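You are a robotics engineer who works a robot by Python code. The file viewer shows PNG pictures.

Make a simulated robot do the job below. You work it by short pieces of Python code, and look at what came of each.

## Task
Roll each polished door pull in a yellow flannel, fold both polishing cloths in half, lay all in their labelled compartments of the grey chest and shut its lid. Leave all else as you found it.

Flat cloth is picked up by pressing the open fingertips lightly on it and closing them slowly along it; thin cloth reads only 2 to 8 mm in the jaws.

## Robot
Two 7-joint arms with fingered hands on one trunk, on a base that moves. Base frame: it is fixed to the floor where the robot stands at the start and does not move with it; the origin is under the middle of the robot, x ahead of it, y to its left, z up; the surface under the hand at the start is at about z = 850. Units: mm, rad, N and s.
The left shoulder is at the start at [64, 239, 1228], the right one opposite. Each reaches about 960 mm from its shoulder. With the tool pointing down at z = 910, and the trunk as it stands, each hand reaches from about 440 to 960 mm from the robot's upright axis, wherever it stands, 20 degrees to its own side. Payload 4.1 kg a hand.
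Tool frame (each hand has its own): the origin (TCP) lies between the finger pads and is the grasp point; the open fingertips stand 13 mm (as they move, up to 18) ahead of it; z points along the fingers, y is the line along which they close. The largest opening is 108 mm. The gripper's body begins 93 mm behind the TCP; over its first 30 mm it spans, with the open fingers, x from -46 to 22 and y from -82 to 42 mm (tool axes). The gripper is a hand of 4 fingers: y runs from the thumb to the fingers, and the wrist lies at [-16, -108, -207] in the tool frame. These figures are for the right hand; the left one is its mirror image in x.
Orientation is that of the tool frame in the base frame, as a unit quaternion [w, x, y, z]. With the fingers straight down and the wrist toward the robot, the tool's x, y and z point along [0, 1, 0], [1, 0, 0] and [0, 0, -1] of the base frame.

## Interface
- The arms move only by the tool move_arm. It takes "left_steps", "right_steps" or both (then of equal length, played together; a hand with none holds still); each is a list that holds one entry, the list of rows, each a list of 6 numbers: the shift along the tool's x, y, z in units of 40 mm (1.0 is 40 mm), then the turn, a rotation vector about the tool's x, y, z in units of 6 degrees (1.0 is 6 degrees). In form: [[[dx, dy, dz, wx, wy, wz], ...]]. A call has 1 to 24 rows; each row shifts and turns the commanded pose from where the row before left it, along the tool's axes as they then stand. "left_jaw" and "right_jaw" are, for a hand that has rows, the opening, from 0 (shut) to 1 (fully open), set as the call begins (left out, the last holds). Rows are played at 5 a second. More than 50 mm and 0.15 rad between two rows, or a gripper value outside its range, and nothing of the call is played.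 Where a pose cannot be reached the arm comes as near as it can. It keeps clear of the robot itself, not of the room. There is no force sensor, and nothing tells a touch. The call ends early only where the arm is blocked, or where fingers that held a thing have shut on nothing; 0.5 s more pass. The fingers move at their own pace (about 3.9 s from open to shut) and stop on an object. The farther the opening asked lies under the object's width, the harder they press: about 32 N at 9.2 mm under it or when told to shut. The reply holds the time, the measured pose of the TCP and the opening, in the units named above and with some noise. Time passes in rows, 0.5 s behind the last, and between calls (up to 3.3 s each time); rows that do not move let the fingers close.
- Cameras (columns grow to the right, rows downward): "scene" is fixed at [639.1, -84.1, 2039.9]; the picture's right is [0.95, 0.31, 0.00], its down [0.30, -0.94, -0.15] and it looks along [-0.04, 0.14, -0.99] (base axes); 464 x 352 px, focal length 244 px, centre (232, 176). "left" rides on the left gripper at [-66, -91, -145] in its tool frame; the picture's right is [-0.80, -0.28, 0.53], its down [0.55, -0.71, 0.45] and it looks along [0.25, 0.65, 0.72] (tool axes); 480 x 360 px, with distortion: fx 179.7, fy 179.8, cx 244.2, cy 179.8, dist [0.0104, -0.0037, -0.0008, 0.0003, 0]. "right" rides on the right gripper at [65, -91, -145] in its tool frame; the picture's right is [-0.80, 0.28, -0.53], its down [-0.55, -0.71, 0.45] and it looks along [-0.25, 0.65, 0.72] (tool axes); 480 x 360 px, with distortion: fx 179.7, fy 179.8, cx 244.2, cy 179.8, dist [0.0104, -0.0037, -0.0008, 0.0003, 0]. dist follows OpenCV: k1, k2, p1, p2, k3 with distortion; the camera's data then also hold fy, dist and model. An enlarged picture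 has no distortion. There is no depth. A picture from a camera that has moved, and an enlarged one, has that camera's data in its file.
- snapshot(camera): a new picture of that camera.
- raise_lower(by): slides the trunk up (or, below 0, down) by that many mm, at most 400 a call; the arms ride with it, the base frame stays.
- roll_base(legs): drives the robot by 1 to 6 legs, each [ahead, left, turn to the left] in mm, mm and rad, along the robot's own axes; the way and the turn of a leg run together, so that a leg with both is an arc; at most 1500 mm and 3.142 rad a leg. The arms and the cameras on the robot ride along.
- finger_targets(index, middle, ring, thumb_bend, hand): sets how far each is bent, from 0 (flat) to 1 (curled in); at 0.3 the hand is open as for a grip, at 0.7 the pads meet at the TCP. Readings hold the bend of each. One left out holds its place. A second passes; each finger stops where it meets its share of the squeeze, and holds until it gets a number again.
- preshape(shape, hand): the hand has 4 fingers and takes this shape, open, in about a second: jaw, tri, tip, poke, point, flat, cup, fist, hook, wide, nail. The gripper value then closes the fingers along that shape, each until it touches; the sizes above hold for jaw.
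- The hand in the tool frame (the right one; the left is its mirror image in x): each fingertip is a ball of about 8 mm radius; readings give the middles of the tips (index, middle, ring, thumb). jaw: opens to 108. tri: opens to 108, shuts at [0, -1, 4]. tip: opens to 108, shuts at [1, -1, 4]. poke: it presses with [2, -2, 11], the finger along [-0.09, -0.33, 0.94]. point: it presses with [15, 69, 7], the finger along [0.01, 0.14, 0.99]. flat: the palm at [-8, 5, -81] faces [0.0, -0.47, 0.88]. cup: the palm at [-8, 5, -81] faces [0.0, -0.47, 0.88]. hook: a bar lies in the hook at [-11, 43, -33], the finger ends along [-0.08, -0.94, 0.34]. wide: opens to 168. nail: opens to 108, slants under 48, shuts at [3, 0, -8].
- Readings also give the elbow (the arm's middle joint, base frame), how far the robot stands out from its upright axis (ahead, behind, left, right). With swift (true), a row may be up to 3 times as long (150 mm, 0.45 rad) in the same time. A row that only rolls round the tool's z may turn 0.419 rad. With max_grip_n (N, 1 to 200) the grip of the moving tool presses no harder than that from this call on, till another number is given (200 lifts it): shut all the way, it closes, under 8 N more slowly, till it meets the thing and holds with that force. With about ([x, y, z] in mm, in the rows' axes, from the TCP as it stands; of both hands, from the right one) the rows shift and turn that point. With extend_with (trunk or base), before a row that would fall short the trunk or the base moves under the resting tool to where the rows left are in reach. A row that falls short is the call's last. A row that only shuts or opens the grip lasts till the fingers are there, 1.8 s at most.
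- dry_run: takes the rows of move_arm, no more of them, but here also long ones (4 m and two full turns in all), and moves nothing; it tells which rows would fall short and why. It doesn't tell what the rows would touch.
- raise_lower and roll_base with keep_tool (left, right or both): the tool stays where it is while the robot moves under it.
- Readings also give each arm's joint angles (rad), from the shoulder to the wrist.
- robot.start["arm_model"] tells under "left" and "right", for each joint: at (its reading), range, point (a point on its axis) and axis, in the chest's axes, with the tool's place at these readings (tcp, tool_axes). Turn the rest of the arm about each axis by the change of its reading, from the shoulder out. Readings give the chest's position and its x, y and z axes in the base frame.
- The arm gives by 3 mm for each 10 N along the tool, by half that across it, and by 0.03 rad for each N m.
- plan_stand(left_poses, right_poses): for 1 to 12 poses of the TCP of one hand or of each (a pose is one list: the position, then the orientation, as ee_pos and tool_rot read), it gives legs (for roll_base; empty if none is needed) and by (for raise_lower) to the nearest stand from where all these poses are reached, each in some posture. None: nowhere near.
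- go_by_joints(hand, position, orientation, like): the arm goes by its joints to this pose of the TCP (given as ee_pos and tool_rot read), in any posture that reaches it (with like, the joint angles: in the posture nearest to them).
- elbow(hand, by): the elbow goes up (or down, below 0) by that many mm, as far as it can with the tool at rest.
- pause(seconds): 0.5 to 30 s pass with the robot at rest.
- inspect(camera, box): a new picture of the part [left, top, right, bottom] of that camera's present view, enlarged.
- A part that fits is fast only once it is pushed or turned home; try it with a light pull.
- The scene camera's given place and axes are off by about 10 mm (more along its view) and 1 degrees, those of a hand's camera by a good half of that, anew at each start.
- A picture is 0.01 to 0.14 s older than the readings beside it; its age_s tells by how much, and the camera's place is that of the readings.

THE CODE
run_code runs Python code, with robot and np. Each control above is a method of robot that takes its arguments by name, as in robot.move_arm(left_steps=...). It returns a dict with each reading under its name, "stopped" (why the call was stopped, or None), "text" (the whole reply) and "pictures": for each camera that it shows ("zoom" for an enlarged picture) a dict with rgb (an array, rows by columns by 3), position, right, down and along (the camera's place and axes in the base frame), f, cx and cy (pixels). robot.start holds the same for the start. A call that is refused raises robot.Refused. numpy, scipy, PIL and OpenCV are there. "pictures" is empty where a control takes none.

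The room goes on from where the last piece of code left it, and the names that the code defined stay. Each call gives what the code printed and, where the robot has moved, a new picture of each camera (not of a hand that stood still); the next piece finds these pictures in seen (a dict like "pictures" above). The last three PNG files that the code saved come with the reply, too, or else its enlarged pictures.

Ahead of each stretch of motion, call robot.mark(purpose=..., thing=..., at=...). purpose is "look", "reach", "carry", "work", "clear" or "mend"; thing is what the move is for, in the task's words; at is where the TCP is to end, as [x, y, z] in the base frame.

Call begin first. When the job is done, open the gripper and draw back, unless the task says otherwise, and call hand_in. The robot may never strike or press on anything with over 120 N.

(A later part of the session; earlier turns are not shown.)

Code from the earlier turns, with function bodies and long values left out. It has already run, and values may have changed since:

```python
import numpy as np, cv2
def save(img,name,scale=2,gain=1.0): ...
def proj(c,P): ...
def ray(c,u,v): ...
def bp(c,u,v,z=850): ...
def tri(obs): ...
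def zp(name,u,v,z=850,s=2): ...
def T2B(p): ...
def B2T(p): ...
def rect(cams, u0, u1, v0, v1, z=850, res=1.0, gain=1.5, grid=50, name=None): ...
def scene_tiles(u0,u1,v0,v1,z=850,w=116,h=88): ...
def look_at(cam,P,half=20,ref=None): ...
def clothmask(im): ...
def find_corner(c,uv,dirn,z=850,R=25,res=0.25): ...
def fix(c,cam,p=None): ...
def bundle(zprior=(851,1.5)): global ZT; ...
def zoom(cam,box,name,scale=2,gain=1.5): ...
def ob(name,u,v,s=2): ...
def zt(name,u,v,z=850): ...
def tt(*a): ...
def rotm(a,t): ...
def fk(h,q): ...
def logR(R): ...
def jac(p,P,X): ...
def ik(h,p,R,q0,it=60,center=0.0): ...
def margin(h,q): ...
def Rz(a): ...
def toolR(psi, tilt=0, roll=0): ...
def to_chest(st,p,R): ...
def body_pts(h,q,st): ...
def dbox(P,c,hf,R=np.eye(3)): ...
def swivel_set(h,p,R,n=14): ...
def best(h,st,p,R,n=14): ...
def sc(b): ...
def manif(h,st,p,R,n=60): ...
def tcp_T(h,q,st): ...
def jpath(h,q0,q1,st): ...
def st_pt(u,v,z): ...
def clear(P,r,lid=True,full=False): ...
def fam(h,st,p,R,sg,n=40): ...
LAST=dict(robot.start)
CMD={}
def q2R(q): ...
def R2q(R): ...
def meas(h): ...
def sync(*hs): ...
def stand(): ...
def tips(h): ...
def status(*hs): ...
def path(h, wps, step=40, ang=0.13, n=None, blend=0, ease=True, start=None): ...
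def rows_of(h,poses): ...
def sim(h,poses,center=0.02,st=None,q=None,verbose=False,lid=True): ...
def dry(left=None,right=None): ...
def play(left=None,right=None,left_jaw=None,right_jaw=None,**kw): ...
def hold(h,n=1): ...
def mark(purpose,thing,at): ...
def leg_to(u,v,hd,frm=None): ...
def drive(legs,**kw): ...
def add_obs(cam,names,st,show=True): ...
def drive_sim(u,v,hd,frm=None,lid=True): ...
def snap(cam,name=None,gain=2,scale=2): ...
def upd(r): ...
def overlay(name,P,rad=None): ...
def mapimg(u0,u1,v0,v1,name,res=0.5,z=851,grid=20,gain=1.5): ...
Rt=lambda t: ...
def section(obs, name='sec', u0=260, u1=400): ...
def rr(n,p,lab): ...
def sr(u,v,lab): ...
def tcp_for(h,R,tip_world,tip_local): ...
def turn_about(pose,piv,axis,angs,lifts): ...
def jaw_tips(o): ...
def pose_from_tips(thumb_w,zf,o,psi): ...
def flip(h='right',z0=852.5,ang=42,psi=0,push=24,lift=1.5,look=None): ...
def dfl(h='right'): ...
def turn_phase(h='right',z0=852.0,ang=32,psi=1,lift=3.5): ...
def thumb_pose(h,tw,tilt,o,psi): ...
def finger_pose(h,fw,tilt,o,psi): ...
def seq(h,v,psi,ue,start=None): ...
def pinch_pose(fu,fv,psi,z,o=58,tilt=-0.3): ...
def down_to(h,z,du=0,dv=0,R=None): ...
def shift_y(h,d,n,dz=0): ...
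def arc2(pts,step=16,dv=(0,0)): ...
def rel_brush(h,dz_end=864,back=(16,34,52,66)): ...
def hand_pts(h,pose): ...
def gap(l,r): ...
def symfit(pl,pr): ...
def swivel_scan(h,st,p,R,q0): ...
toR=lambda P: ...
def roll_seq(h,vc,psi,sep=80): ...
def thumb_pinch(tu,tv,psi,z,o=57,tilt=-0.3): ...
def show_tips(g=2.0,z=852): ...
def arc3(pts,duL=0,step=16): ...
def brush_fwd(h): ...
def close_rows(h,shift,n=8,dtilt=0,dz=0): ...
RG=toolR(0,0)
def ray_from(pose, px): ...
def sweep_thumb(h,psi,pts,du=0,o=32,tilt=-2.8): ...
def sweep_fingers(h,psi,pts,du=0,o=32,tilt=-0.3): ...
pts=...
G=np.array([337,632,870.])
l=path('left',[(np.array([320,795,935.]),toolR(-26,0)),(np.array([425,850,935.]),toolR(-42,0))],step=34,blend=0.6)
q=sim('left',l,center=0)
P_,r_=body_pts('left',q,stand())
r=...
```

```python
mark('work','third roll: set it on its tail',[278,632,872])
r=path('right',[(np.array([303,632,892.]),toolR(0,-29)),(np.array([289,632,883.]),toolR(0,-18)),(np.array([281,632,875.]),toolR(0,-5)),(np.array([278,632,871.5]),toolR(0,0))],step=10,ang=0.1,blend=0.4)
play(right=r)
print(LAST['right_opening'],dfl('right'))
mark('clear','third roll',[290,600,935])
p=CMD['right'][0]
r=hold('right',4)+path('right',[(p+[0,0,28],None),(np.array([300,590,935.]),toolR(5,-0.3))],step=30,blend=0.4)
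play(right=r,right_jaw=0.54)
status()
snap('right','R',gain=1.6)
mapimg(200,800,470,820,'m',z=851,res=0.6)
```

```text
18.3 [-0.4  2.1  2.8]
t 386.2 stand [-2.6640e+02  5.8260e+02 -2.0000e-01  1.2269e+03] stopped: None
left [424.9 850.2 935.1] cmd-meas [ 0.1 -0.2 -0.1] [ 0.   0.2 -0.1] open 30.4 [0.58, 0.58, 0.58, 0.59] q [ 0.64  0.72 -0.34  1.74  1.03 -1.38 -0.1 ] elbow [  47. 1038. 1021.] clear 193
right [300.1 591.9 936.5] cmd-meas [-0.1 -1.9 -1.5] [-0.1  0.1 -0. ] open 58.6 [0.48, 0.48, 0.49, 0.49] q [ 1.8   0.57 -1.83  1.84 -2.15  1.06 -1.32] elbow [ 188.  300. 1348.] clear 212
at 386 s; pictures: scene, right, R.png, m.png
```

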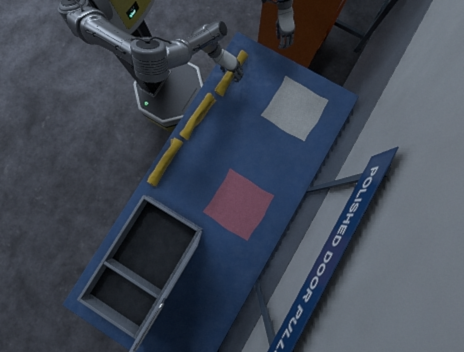

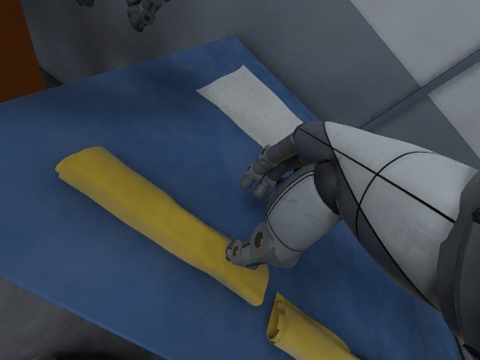

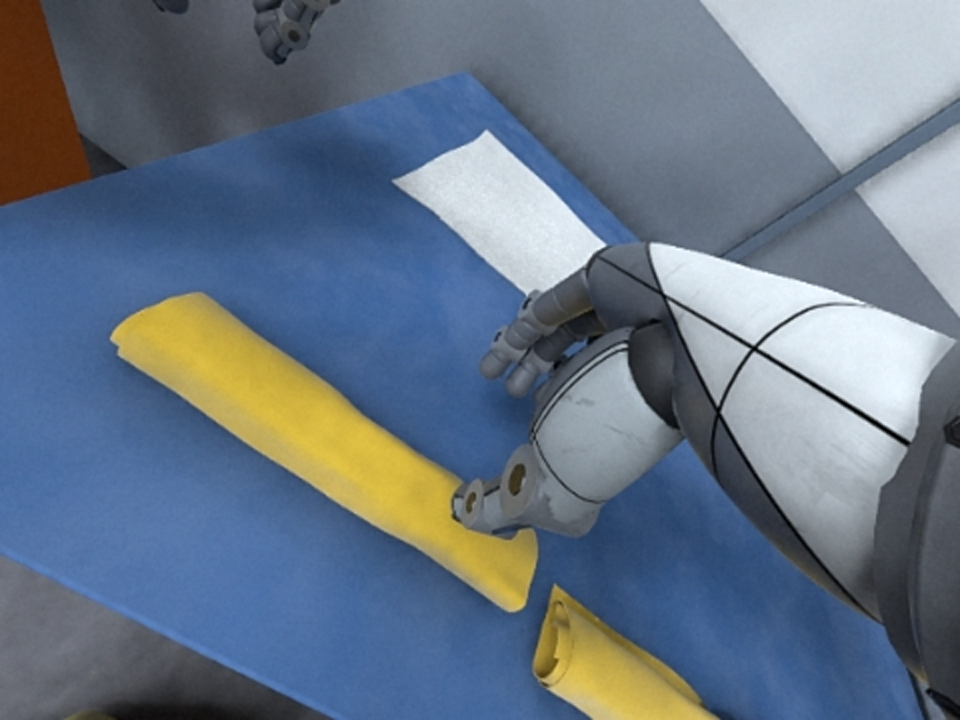

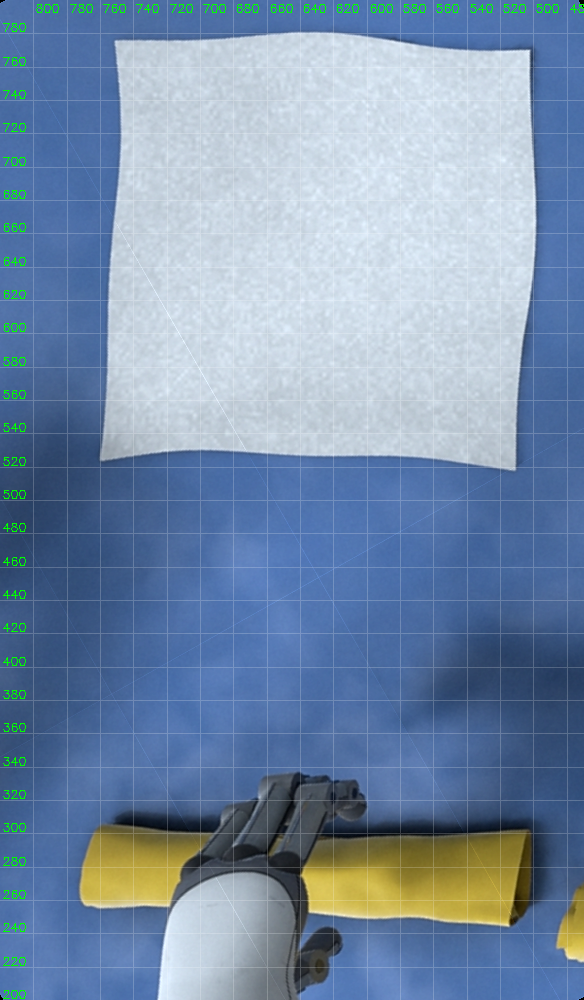

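```python
def best_scan(h,st,poses,q0):
    # best posture (near family q0) by the worst clearance/margin over the poses
    o=swivel_scan(h,st,*poses[0],q0); out=[]
    for c,m,ez,q in o[::2]:
        cc=[c]; mm=[m]; qq=q; ok=True
        for p,R in poses[1:]:
            qq,e=ik(h,*to_chest(st,p,R),qq,it=25)
            if e>3e-3: ok=False; break
            cc.append(clear(*body_pts(h,qq,st))); mm.append(margin(h,qq).min())
        if ok: out.append((round(min(min(cc),200*min(mm))),round(min(cc)),round(min(mm),2),round(ez),q.round(2)))
    return max(out,key=lambda x:x[0]) if out else None
qL=[0.64,0.5,-0.5,1.75,0.7,-1.4,0.1]; qR=[1.7,0.5,-1.85,1.7,-2.2,1.0,-1.0]
def chest_poses(h):
    u,psi=(470,-98) if h=='left' else (318,-82)
    return [(np.array([u,-600,892.]),toolR(psi,0)),(np.array([u,-480,985.]),toolR(psi,0))]
for S_ in [(-60,-300,-35),(-30,-250,-45),(0,-200,-55),(0,-120,-55),(20,-100,-65),(-60,-200,-45),(30,-50,-75)]:
    st=(S_[0],S_[1],np.radians(S_[2]),1227)
    print(S_,'L',best_scan('left',st,chest_poses('left'),qL),'\n     R',best_scan('right',st,chest_poses('right'),qR))
```

```text
(-60, -300, -35) L (28, 28, np.float64(0.25), 1035, array([ 0.78,  0.67, -0.84,  1.92,  1.03, -1.16,  0.05])) 
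     R (91, 91, np.float64(0.5), 1356, array([ 1.92,  0.28, -2.06,  1.81, -1.72,  1.3 , -0.42]))
(-30, -250, -45) L (-19, -19, np.float64(0.15), 1025, array([ 0.68,  0.74, -0.78,  2.  ,  0.93, -1.19,  0.19])) 
     R (91, 91, np.float64(0.46), 1331, array([ 1.84,  0.3 , -1.94,  1.79, -1.86,  1.38, -0.57]))
(0, -200, -55) L (-57, -57, np.float64(0.06), 1167, array([ 1.  ,  1.08, -1.34,  2.08,  0.83, -0.77,  0.69])) 
     R (91, 91, np.float64(0.49), 1366, array([ 1.97,  0.2 , -2.07,  1.72, -1.82,  1.15, -0.67]))
(0, -120, -55) L (-37, -37, np.float64(0.27), 1286, array([ 1.55,  0.9 , -2.03,  1.81,  0.71, -0.34,  1.16])) 
     R (91, 91, np.float64(0.54), 1343, array([ 1.85,  0.37, -2.02,  1.65, -1.92,  1.17, -0.87]))
(20, -100, -65) L (-52, -52, np.float64(0.14), 1201, array([ 1.12,  1.11, -1.49,  1.96,  0.81, -0.68,  0.87])) 
     R (91, 91, np.float64(0.57), 1337, array([ 1.87,  0.25, -2.  ,  1.53, -1.9 ,  1.1 , -1.01]))
(-60, -200, -45) L (9, 9, np.float64(0.32), 1042, array([ 0.8 ,  0.68, -0.82,  1.8 ,  0.99, -1.13,  0.12])) 
     R (89, 91, np.float64(0.45), 1362, array([ 1.93,  0.28, -2.12,  1.66, -1.76,  1.16, -0.69]))
(30, -50, -75) L (-47, -47, np.float64(0.14), 1202, array([ 1.02,  1.24, -1.4 ,  1.95,  0.8 , -0.68,  0.9 ])) 
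     R (91, 91, np.float64(0.56), 1262, array([ 1.67,  0.19, -1.7 ,  1.31, -2.08,  1.22, -1.36]))
at 386 s; pictures: none, as the robot has not moved
```

```python
def chest_poses(h,roll=0):
    u,psi=(470,-96) if h=='left' else (318,-82)
    return [(np.array([u,-600,892.]),toolR(psi,0,roll)),(np.array([u,-480,985.]),toolR(psi,0,roll))]
for S_ in [(-100,-350,-25),(-150,-350,-20),(-150,-450,-10),(-130,-420,-20),(-180,-520,0),(-140,-300,-30)]:
    st=(S_[0],S_[1],np.radians(S_[2]),1227)
    print(S_,'L',best_scan('left',st,chest_poses('left'),qL),'\n    L8',best_scan('left',st,chest_poses('left',8),qL),'\n     R',best_scan('right',st,chest_poses('right'),qR))
```

```text
(-100, -350, -25) L (33, 33, np.float64(0.41), 1051, array([ 0.89,  0.59, -0.91,  1.79,  1.14, -1.13, -0.09])) 
    L8 (56, 56, np.float64(0.32), 1084, array([ 0.96,  0.68, -1.1 ,  1.87,  0.99, -0.98,  0.05])) 
     R (91, 91, np.float64(0.5), 1349, array([ 1.88,  0.32, -2.06,  1.78, -1.65,  1.34, -0.35]))
(-150, -350, -20) L (33, 33, np.float64(0.65), 1079, array([ 1.03,  0.49, -0.96,  1.53,  1.29, -1.08, -0.28])) 
    L8 (56, 56, np.float64(0.54), 1108, array([ 1.09,  0.58, -1.16,  1.64,  1.17, -0.91, -0.14])) 
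     R (91, 91, np.float64(0.47), 1348, array([ 1.87,  0.37, -2.1 ,  1.69, -1.62,  1.32, -0.43]))
(-150, -450, -10) L (33, 33, np.float64(0.69), 1082, array([ 1.04,  0.49, -0.98,  1.57,  1.37, -1.11, -0.41])) 
    L8 (57, 57, np.float64(0.5), 1320, array([ 1.74,  0.55, -2.06,  1.69,  1.76, -0.16, -0.21])) 
     R (84, 91, np.float64(0.42), 1334, array([ 1.83,  0.36, -2.04,  1.71, -1.55,  1.42, -0.25]))
(-130, -420, -20) L (33, 33, np.float64(0.49), 1062, array([ 0.9 ,  0.64, -0.9 ,  1.76,  1.26, -1.12, -0.24])) 
    L8 (56, 56, np.float64(0.38), 1133, array([ 1.08,  0.78, -1.25,  1.87,  1.15, -0.82, -0.05])) 
     R (88, 91, np.float64(0.44), 1336, array([ 1.87,  0.25, -2.02,  1.68, -1.57,  1.4 , -0.33]))
(-180, -520, 0) L (33, 33, np.float64(0.31), 1027, array([ 0.95,  0.16, -0.59,  1.32,  1.17, -1.47, -0.74])) 
    L8 (56, 56, np.float64(0.69), 1064, array([ 1.02,  0.36, -0.91,  1.49,  1.29, -1.16, -0.63])) 
     R (78, 91, np.float64(0.39), 1354, array([ 1.9 ,  0.33, -2.17,  1.65, -1.37,  1.31, -0.23]))
(-140, -300, -30) L (33, 33, np.float64(0.54), 1103, array([ 1.02,  0.67, -1.05,  1.63,  1.27, -0.96, -0.1 ])) 
    L8 (56, 56, np.float64(0.46), 1061, array([ 0.91,  0.61, -0.93,  1.71,  1.01, -1.06, -0.09])) 
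     R (87, 91, np.float64(0.43), 1321, array([ 1.79,  0.35, -1.96,  1.61, -1.75,  1.4 , -0.6 ]))
at 386 s; pictures: none, as the robot has not moved
```

```python
print('table leg',zt('R',160,505,0) if False else '')
SW=(-70,572,0.,1227)
st0=stand(); off=np.array([st0[0]-SW[0],st0[1]-SW[1],0])
HL=(np.array([653,705,903.]),toolR(-10,-0.3)); HR=(np.array([647,547,903.]),toolR(8,-0.3))
l=path('left',[(HL[0]+off,HL[1])],step=30); r=path('right',[(HR[0]+off,HR[1])],n=len(l))
print(gap(l,r)); ql=sim('left',l,center=0); qr=sim('right',r,center=0)
for h,H,q in(('left',HL,ql),('right',HR,qr)):
    ps=path(h,[(H[0]+[0,0,-44],None),(H[0]+[-50,0,90],None),(H[0]+[20,0,0],None),(H[0]+[80,0,-35],None)],start=H,step=25)
    sim(h,ps,st=SW,q=q,center=0)
```

```text
table leg 
[179. 140. 102.  66.  31.  14.]
left sim rows 6 err 0.0 min clear 93.0 min margin 0.57 q end [ 0.71  0.39 -0.55  1.65  0.38 -1.44  0.59]
right sim rows 6 err 0.0 min clear 175.0 min margin 0.69 q end [ 1.66  0.55 -1.87  1.3  -1.94  0.73 -1.88]
left sim rows 16 err 0.001 min clear 43.0 min margin 0.29 q end [ 0.85  0.32 -0.57  1.23  0.43 -1.2   0.5 ]
right sim rows 16 err 0.001 min clear 138.0 min margin 0.68 q end [ 1.51  0.41 -1.8   0.84 -1.72  0.64 -2.31]
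at 386 s; pictures: none, as the robot has not moved
```

```python
mark('reach','white polishing cloth',[647,547,859])
play(left=l,right=r,left_jaw=0.55,right_jaw=0.545)
drive([leg_to(*SW[:2],0)])
status()
show_tips(1.5)
mapimg(480,820,470,820,'m',z=851)
```

```text
t 390.2 stand [-6.4600e+01  5.7030e+02 -1.0000e-01  1.2268e+03] stopped: None
left [656.8 705.3 902.8] cmd-meas [0. 0. 0.] [0. 0. 0.] open 57.8 [0.48, 0.48, 0.48, 0.5] q [ 0.71  0.39 -0.54  1.66  0.38 -1.46  0.59] elbow [282. 906. 976.] clear 55
right [652.3 549.7 903.2] cmd-meas [0. 0. 0.] [0. 0. 0.] open 58.6 [0.48, 0.48, 0.49, 0.49] q [ 1.66  0.56 -1.86  1.31 -1.96  0.74 -1.86] elbow [ 397.  279. 1295.] clear 180
[[691.5, 690.6], [694.9, 709.2], [699.2, 726.7], [620.4, 716.3], [687.7, 564.3], [690.6, 544.9], [693.6, 526.6], [617.1, 541.5]]
at 390 s; pictures: scene, right, left, L.png, R.png, m.png
```

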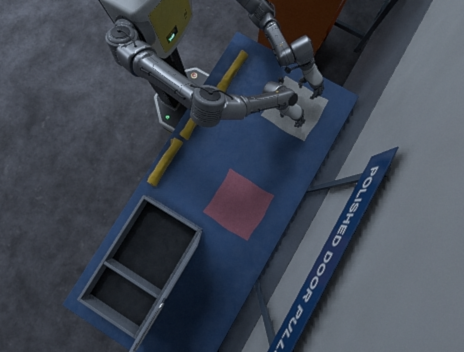

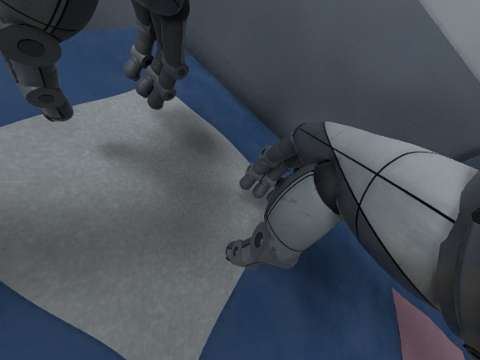

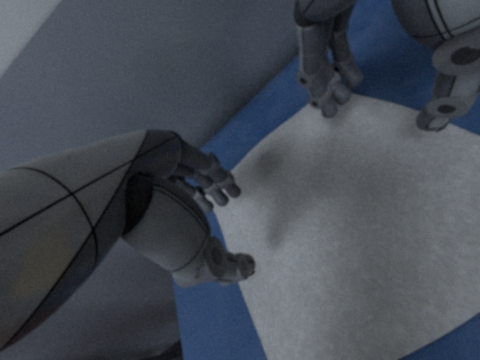

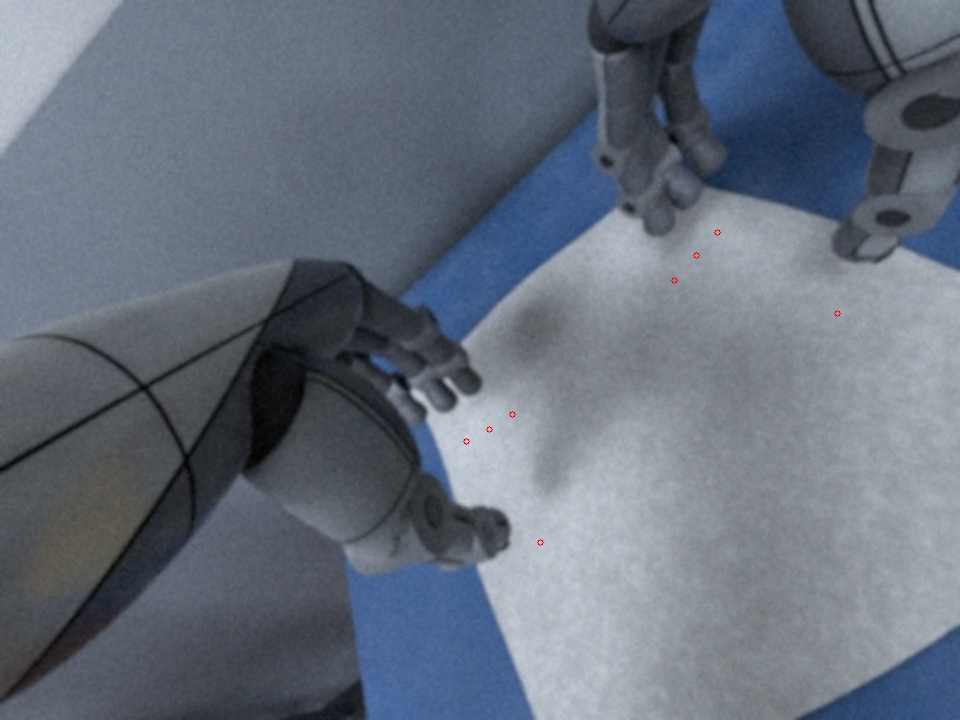

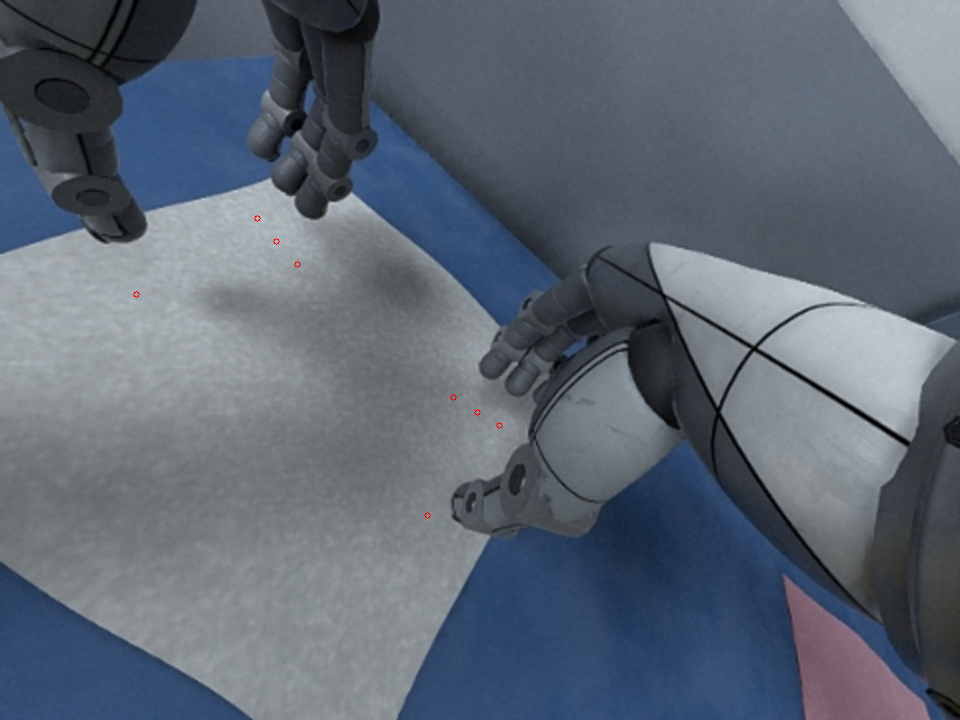

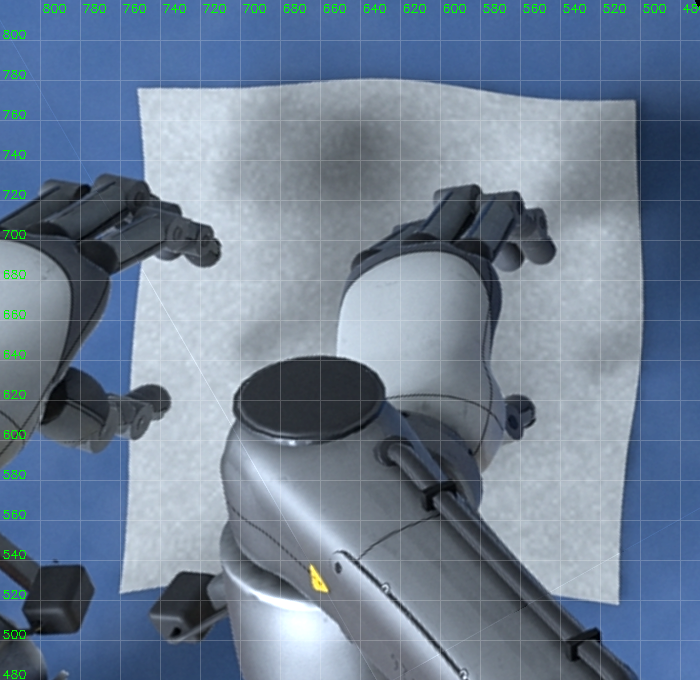

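```python
play(left=down_to('left',859,du=-4,dv=0),right=down_to('right',859,du=-5,dv=-2))
print(dfl('left'),dfl('right'))
for h in('left','right'): print(h,tips(h).round(1).tolist())
if max(dfl('left')[2],dfl('right')[2])<5.5:
    mark('work','white polishing cloth: pinch its middle line',CMD['right'][0])
    play(left=close_rows('left',0,9,dtilt=-1.2),right=close_rows('right',0,9,dtilt=-1.2),left_jaw=0.14,right_jaw=0.14,max_grip_n=7.5)
    print(LAST['left_opening'],LAST['right_opening'],dfl('left'),dfl('right'))
snap('left','L',gain=1.6); snap('right','R',gain=1.6)
mapimg(480,820,470,820,'m',z=851)
```

```text
[-0.6  0.2  3.6] [-1.   0.4  4.3]
left [[686.9, 690.7, 859.4], [690.1, 708.6, 859.0], [694.7, 726.8, 862.9], [615.9, 716.6, 859.3]]
right [[681.8, 561.7, 859.6], [684.6, 543.3, 859.7], [687.6, 525.0, 863.9], [611.1, 540.0, 860.1]]
11.5 11.1 [-1.3 -0.1  3.3] [-0.5  1.1  3.9]
at 395 s; pictures: scene, right, left, L.png, R.png, m.png
```

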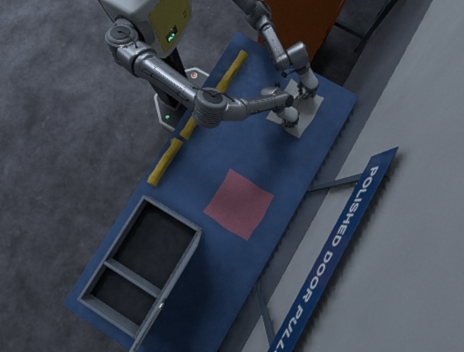

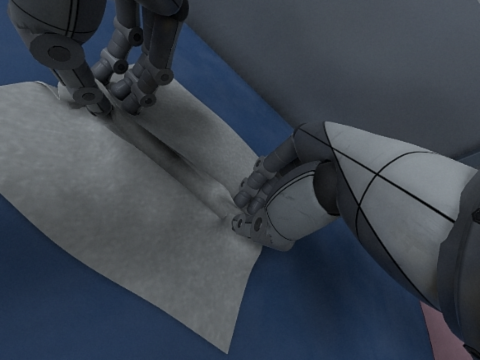

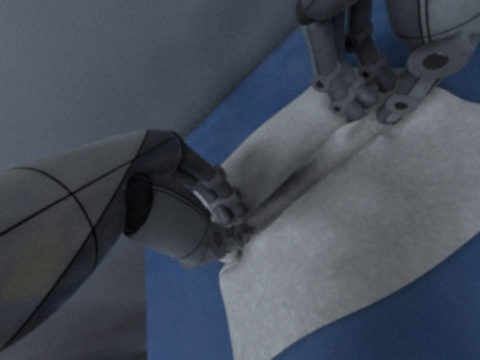

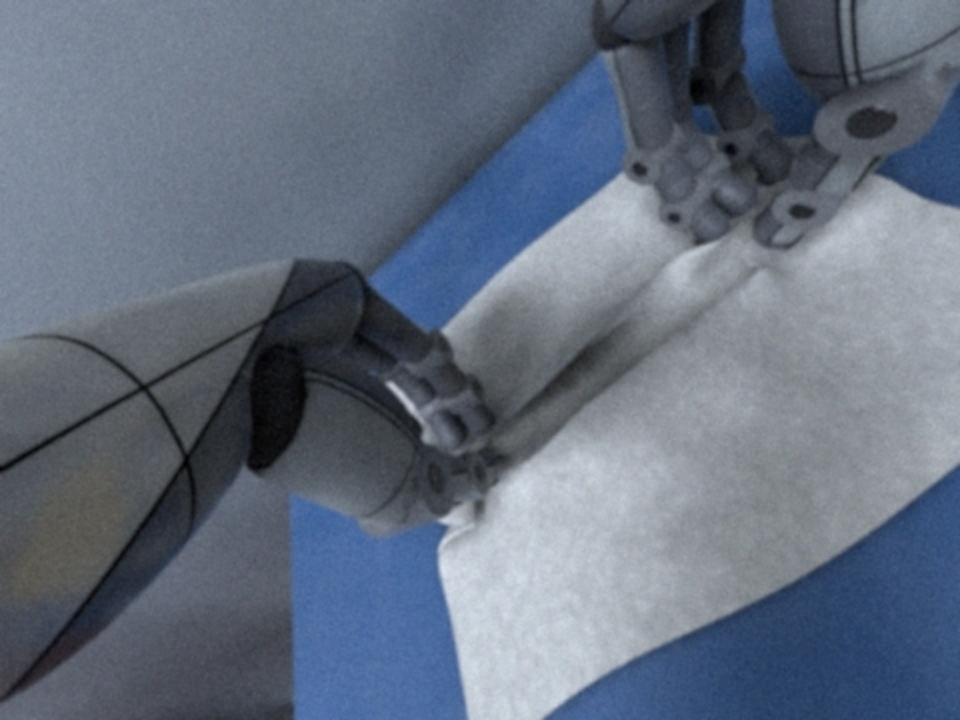

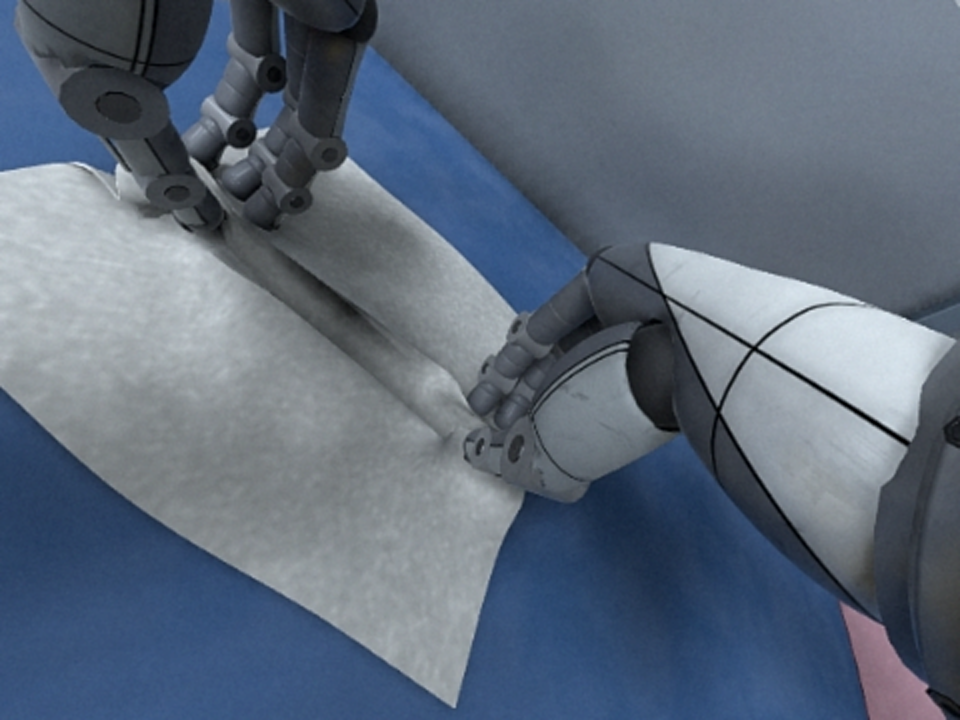

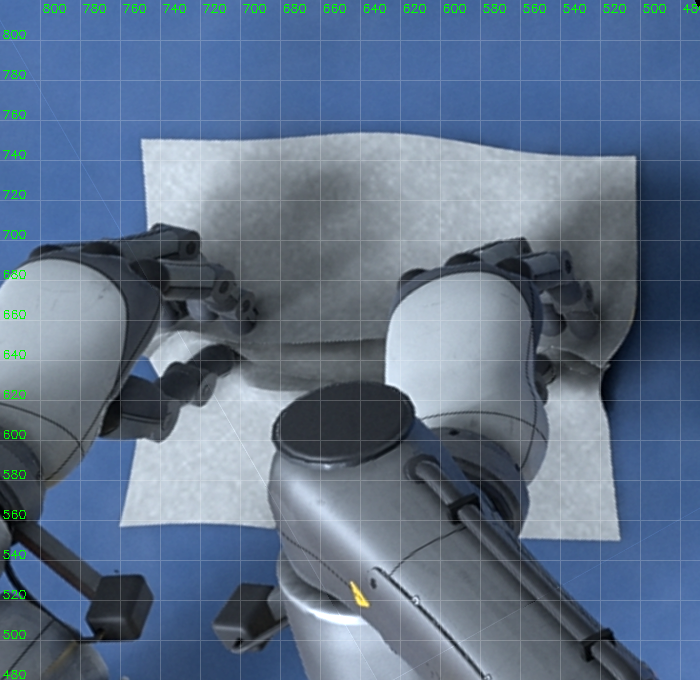

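```python
zoom('right',[50,60,190,165],'Rz',gain=2.0)
zoom('left',[310,60,430,150],'Lz',gain=2.0)
zoom('right',[190,160,290,235],'Rz2',gain=2.0)
```

```text
at 395 s; pictures: Rz.png, Lz.png, Rz2.png
```

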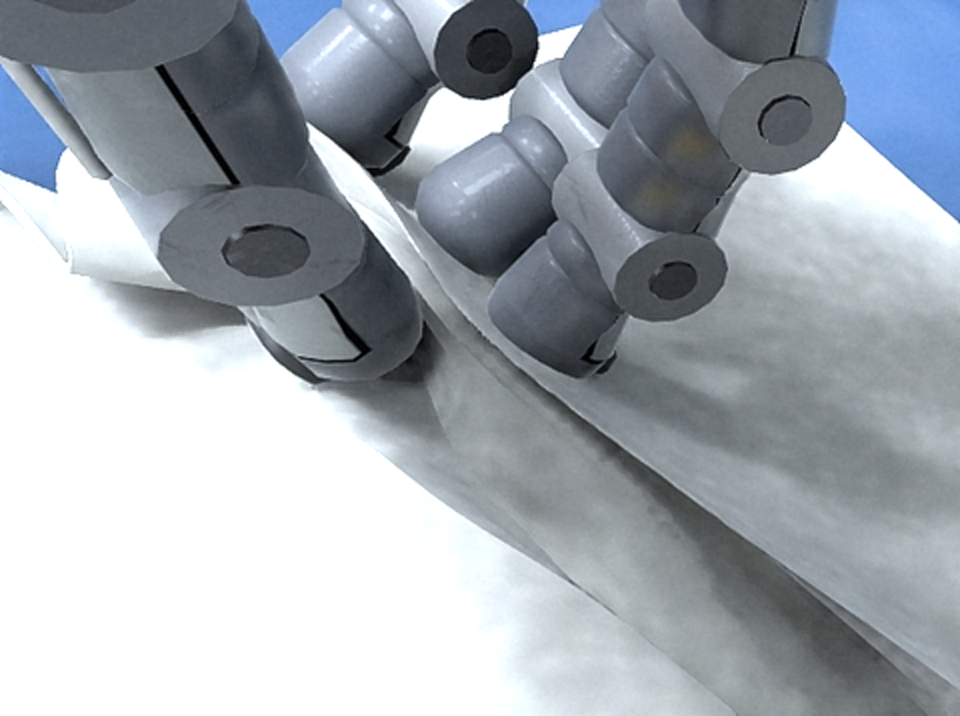

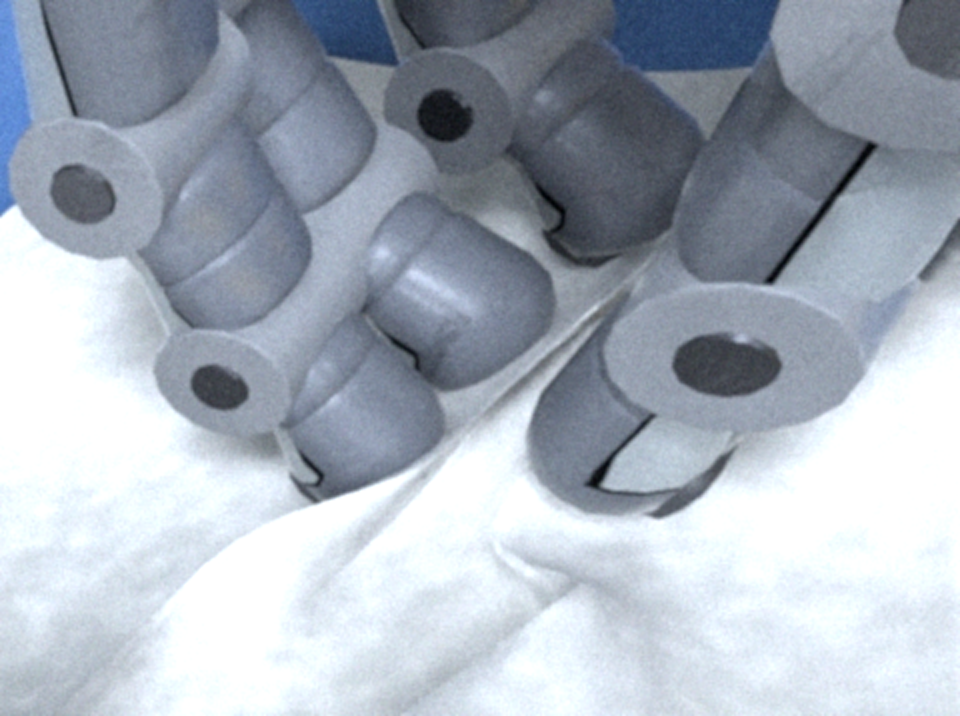

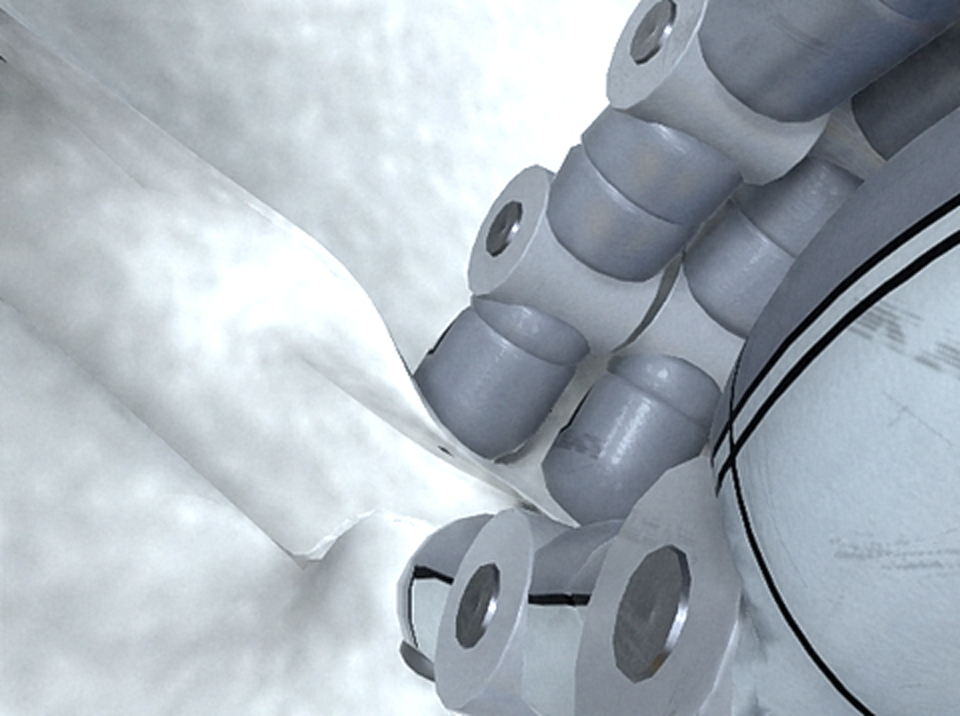

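```python
play(left=hold('left',4),right=hold('right',4),left_jaw=0,right_jaw=0,max_grip_n=7.5)
print(LAST['left_opening'],LAST['right_opening'],dfl('left'),dfl('right'))
for h in('left','right'): print(h,tips(h).round(1).tolist())
zoom('right',[50,60,190,165],'Rz',gain=1.5)
zoom('left',[310,60,430,150],'Lz',gain=1.4)
```

```text
6.5 6.1 [-0.5 -0.4  3.6] [-0.4  1.2  4.2]
left [[658.4, 694.2, 859.3], [664.6, 712.0, 860.1], [663.2, 731.4, 861.5], [643.1, 705.7, 860.6]]
right [[654.1, 559.4, 859.4], [657.6, 540.9, 859.7], [656.5, 522.5, 863.5], [636.7, 548.3, 861.2]]
at 396 s; pictures: scene, right, left, Rz.png, Lz.png
```

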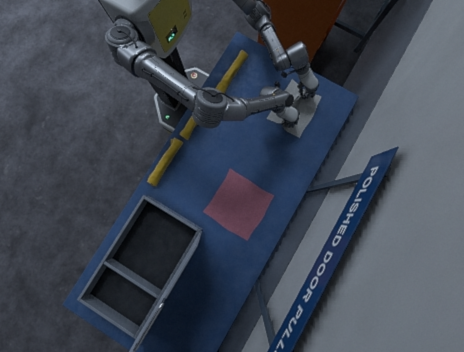

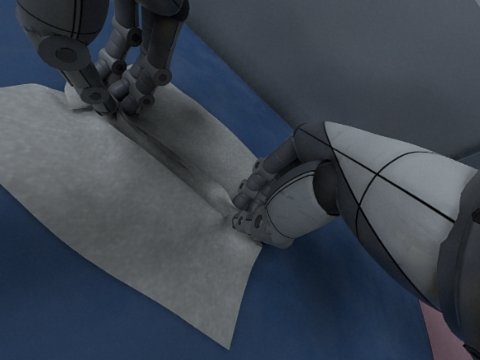

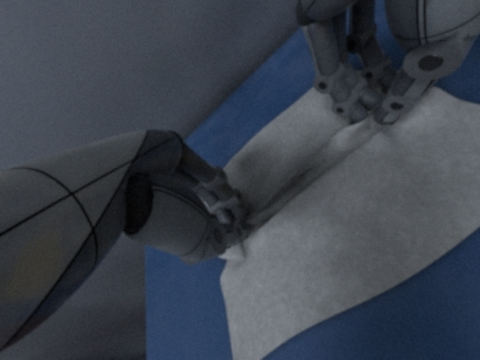

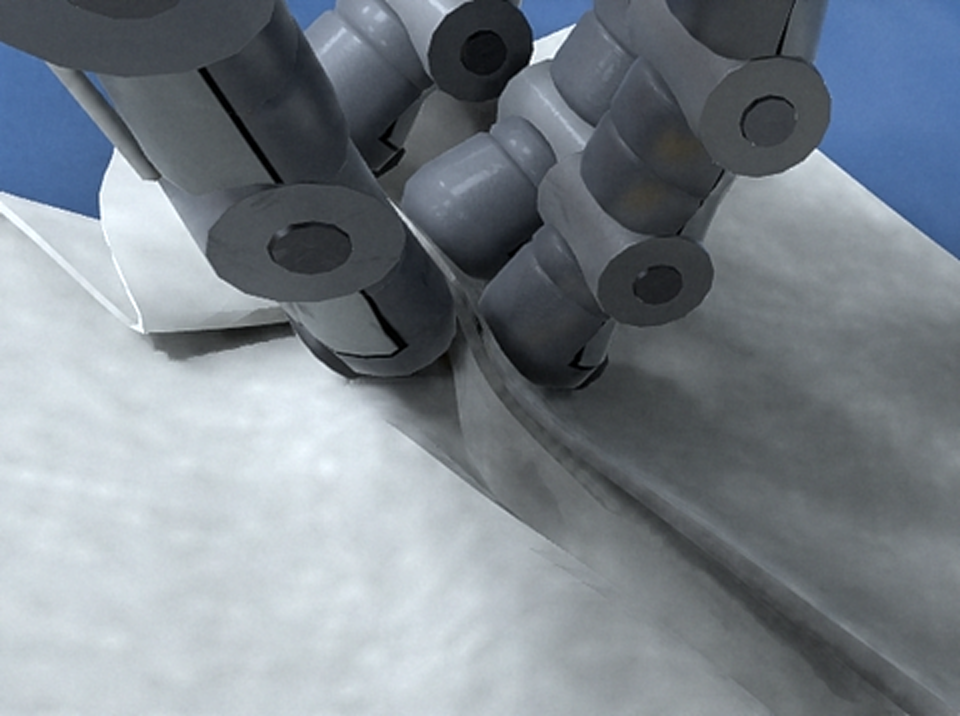

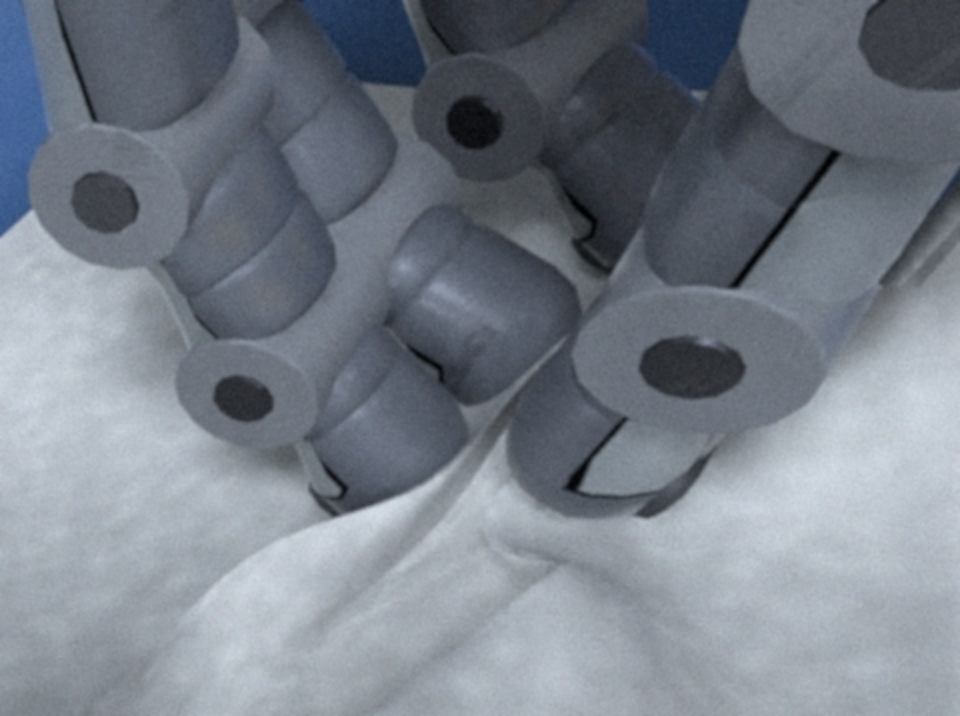

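```python
def both(d_list,step=14,blend=0.4,tilts=None):
    out=[]
    for h in('left','right'):
        p,R=CMD[h]
        wp=[(p+np.array(d,float),None if tilts is None else R@rotm([1,0,0],np.radians(tilts[i]))) for i,d in enumerate(d_list)]
        out.append(path(h,wp,step=step,blend=blend))
    return out
mark('work','white polishing cloth: lift its middle so that it folds in half',CMD['right'][0]+[-40,0,125])
l,r=both([(0,0,15),(-8,0,55)],step=10)
play(left=l,right=r)
print(LAST['left_opening'],LAST['right_opening'])
snap('left','L',gain=1.6); snap('right','R',gain=1.6)
```

```text
2.7 1.3
at 398 s; pictures: scene, right, left, L.png, R.png
```

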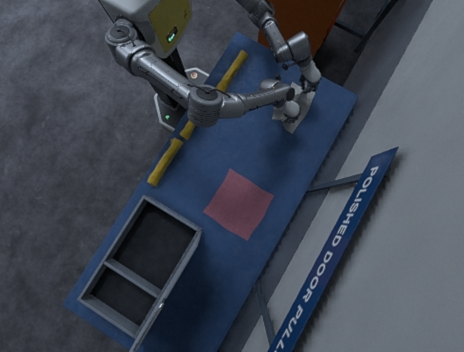

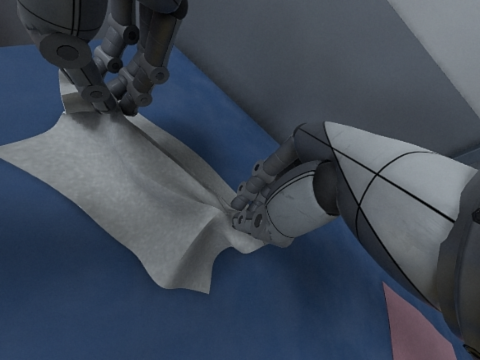

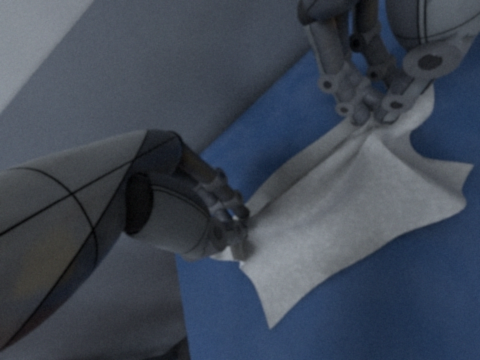

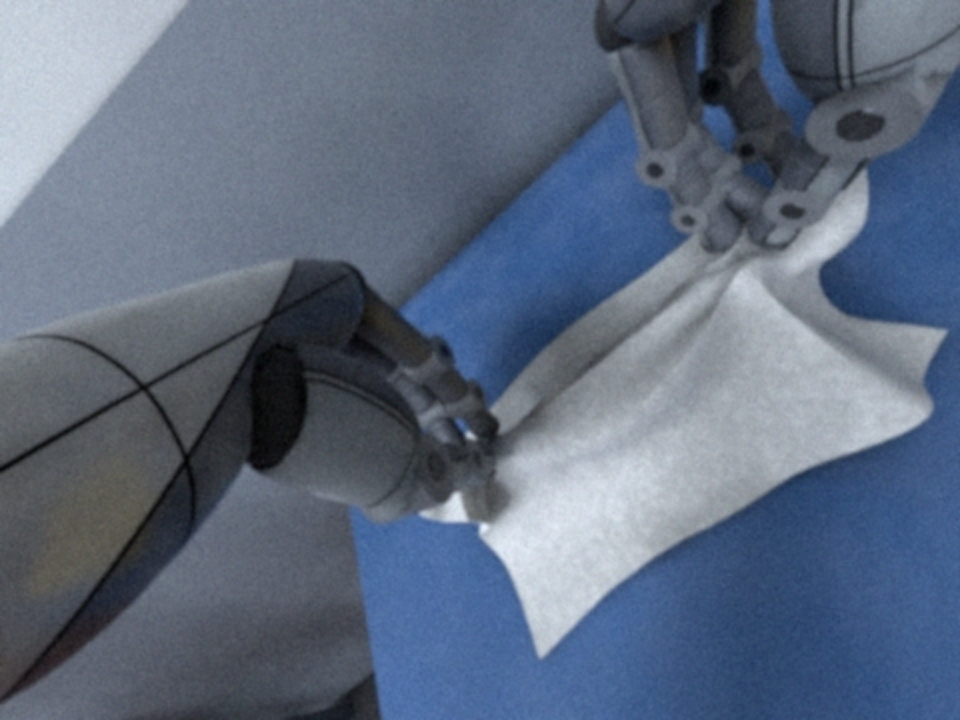

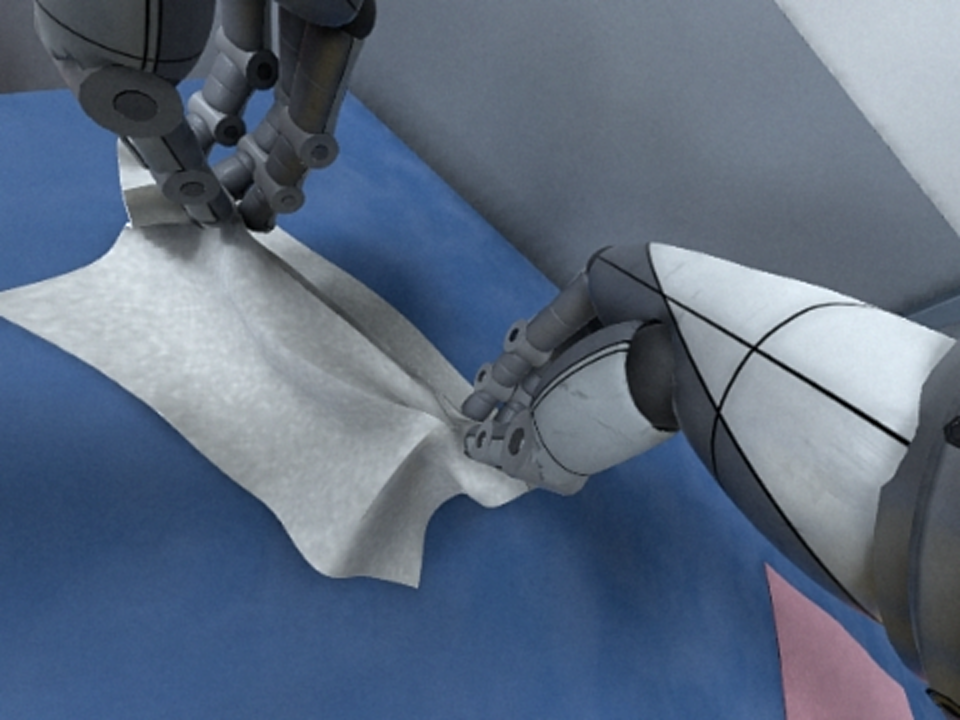

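```python
l,r=both([(-18,0,35),(-42,0,66)],step=14)
play(left=l,right=r)
print(LAST['left_opening'],LAST['right_opening'],meas('right')[0].round())
snap('left','L',gain=1.6); snap('right','R',gain=1.6)
mapimg(480,720,470,820,'m',z=900)
```

```text
1.5 1.1 [597. 548. 981.]
at 401 s; pictures: scene, right, left, L.png, R.png, m.png
```

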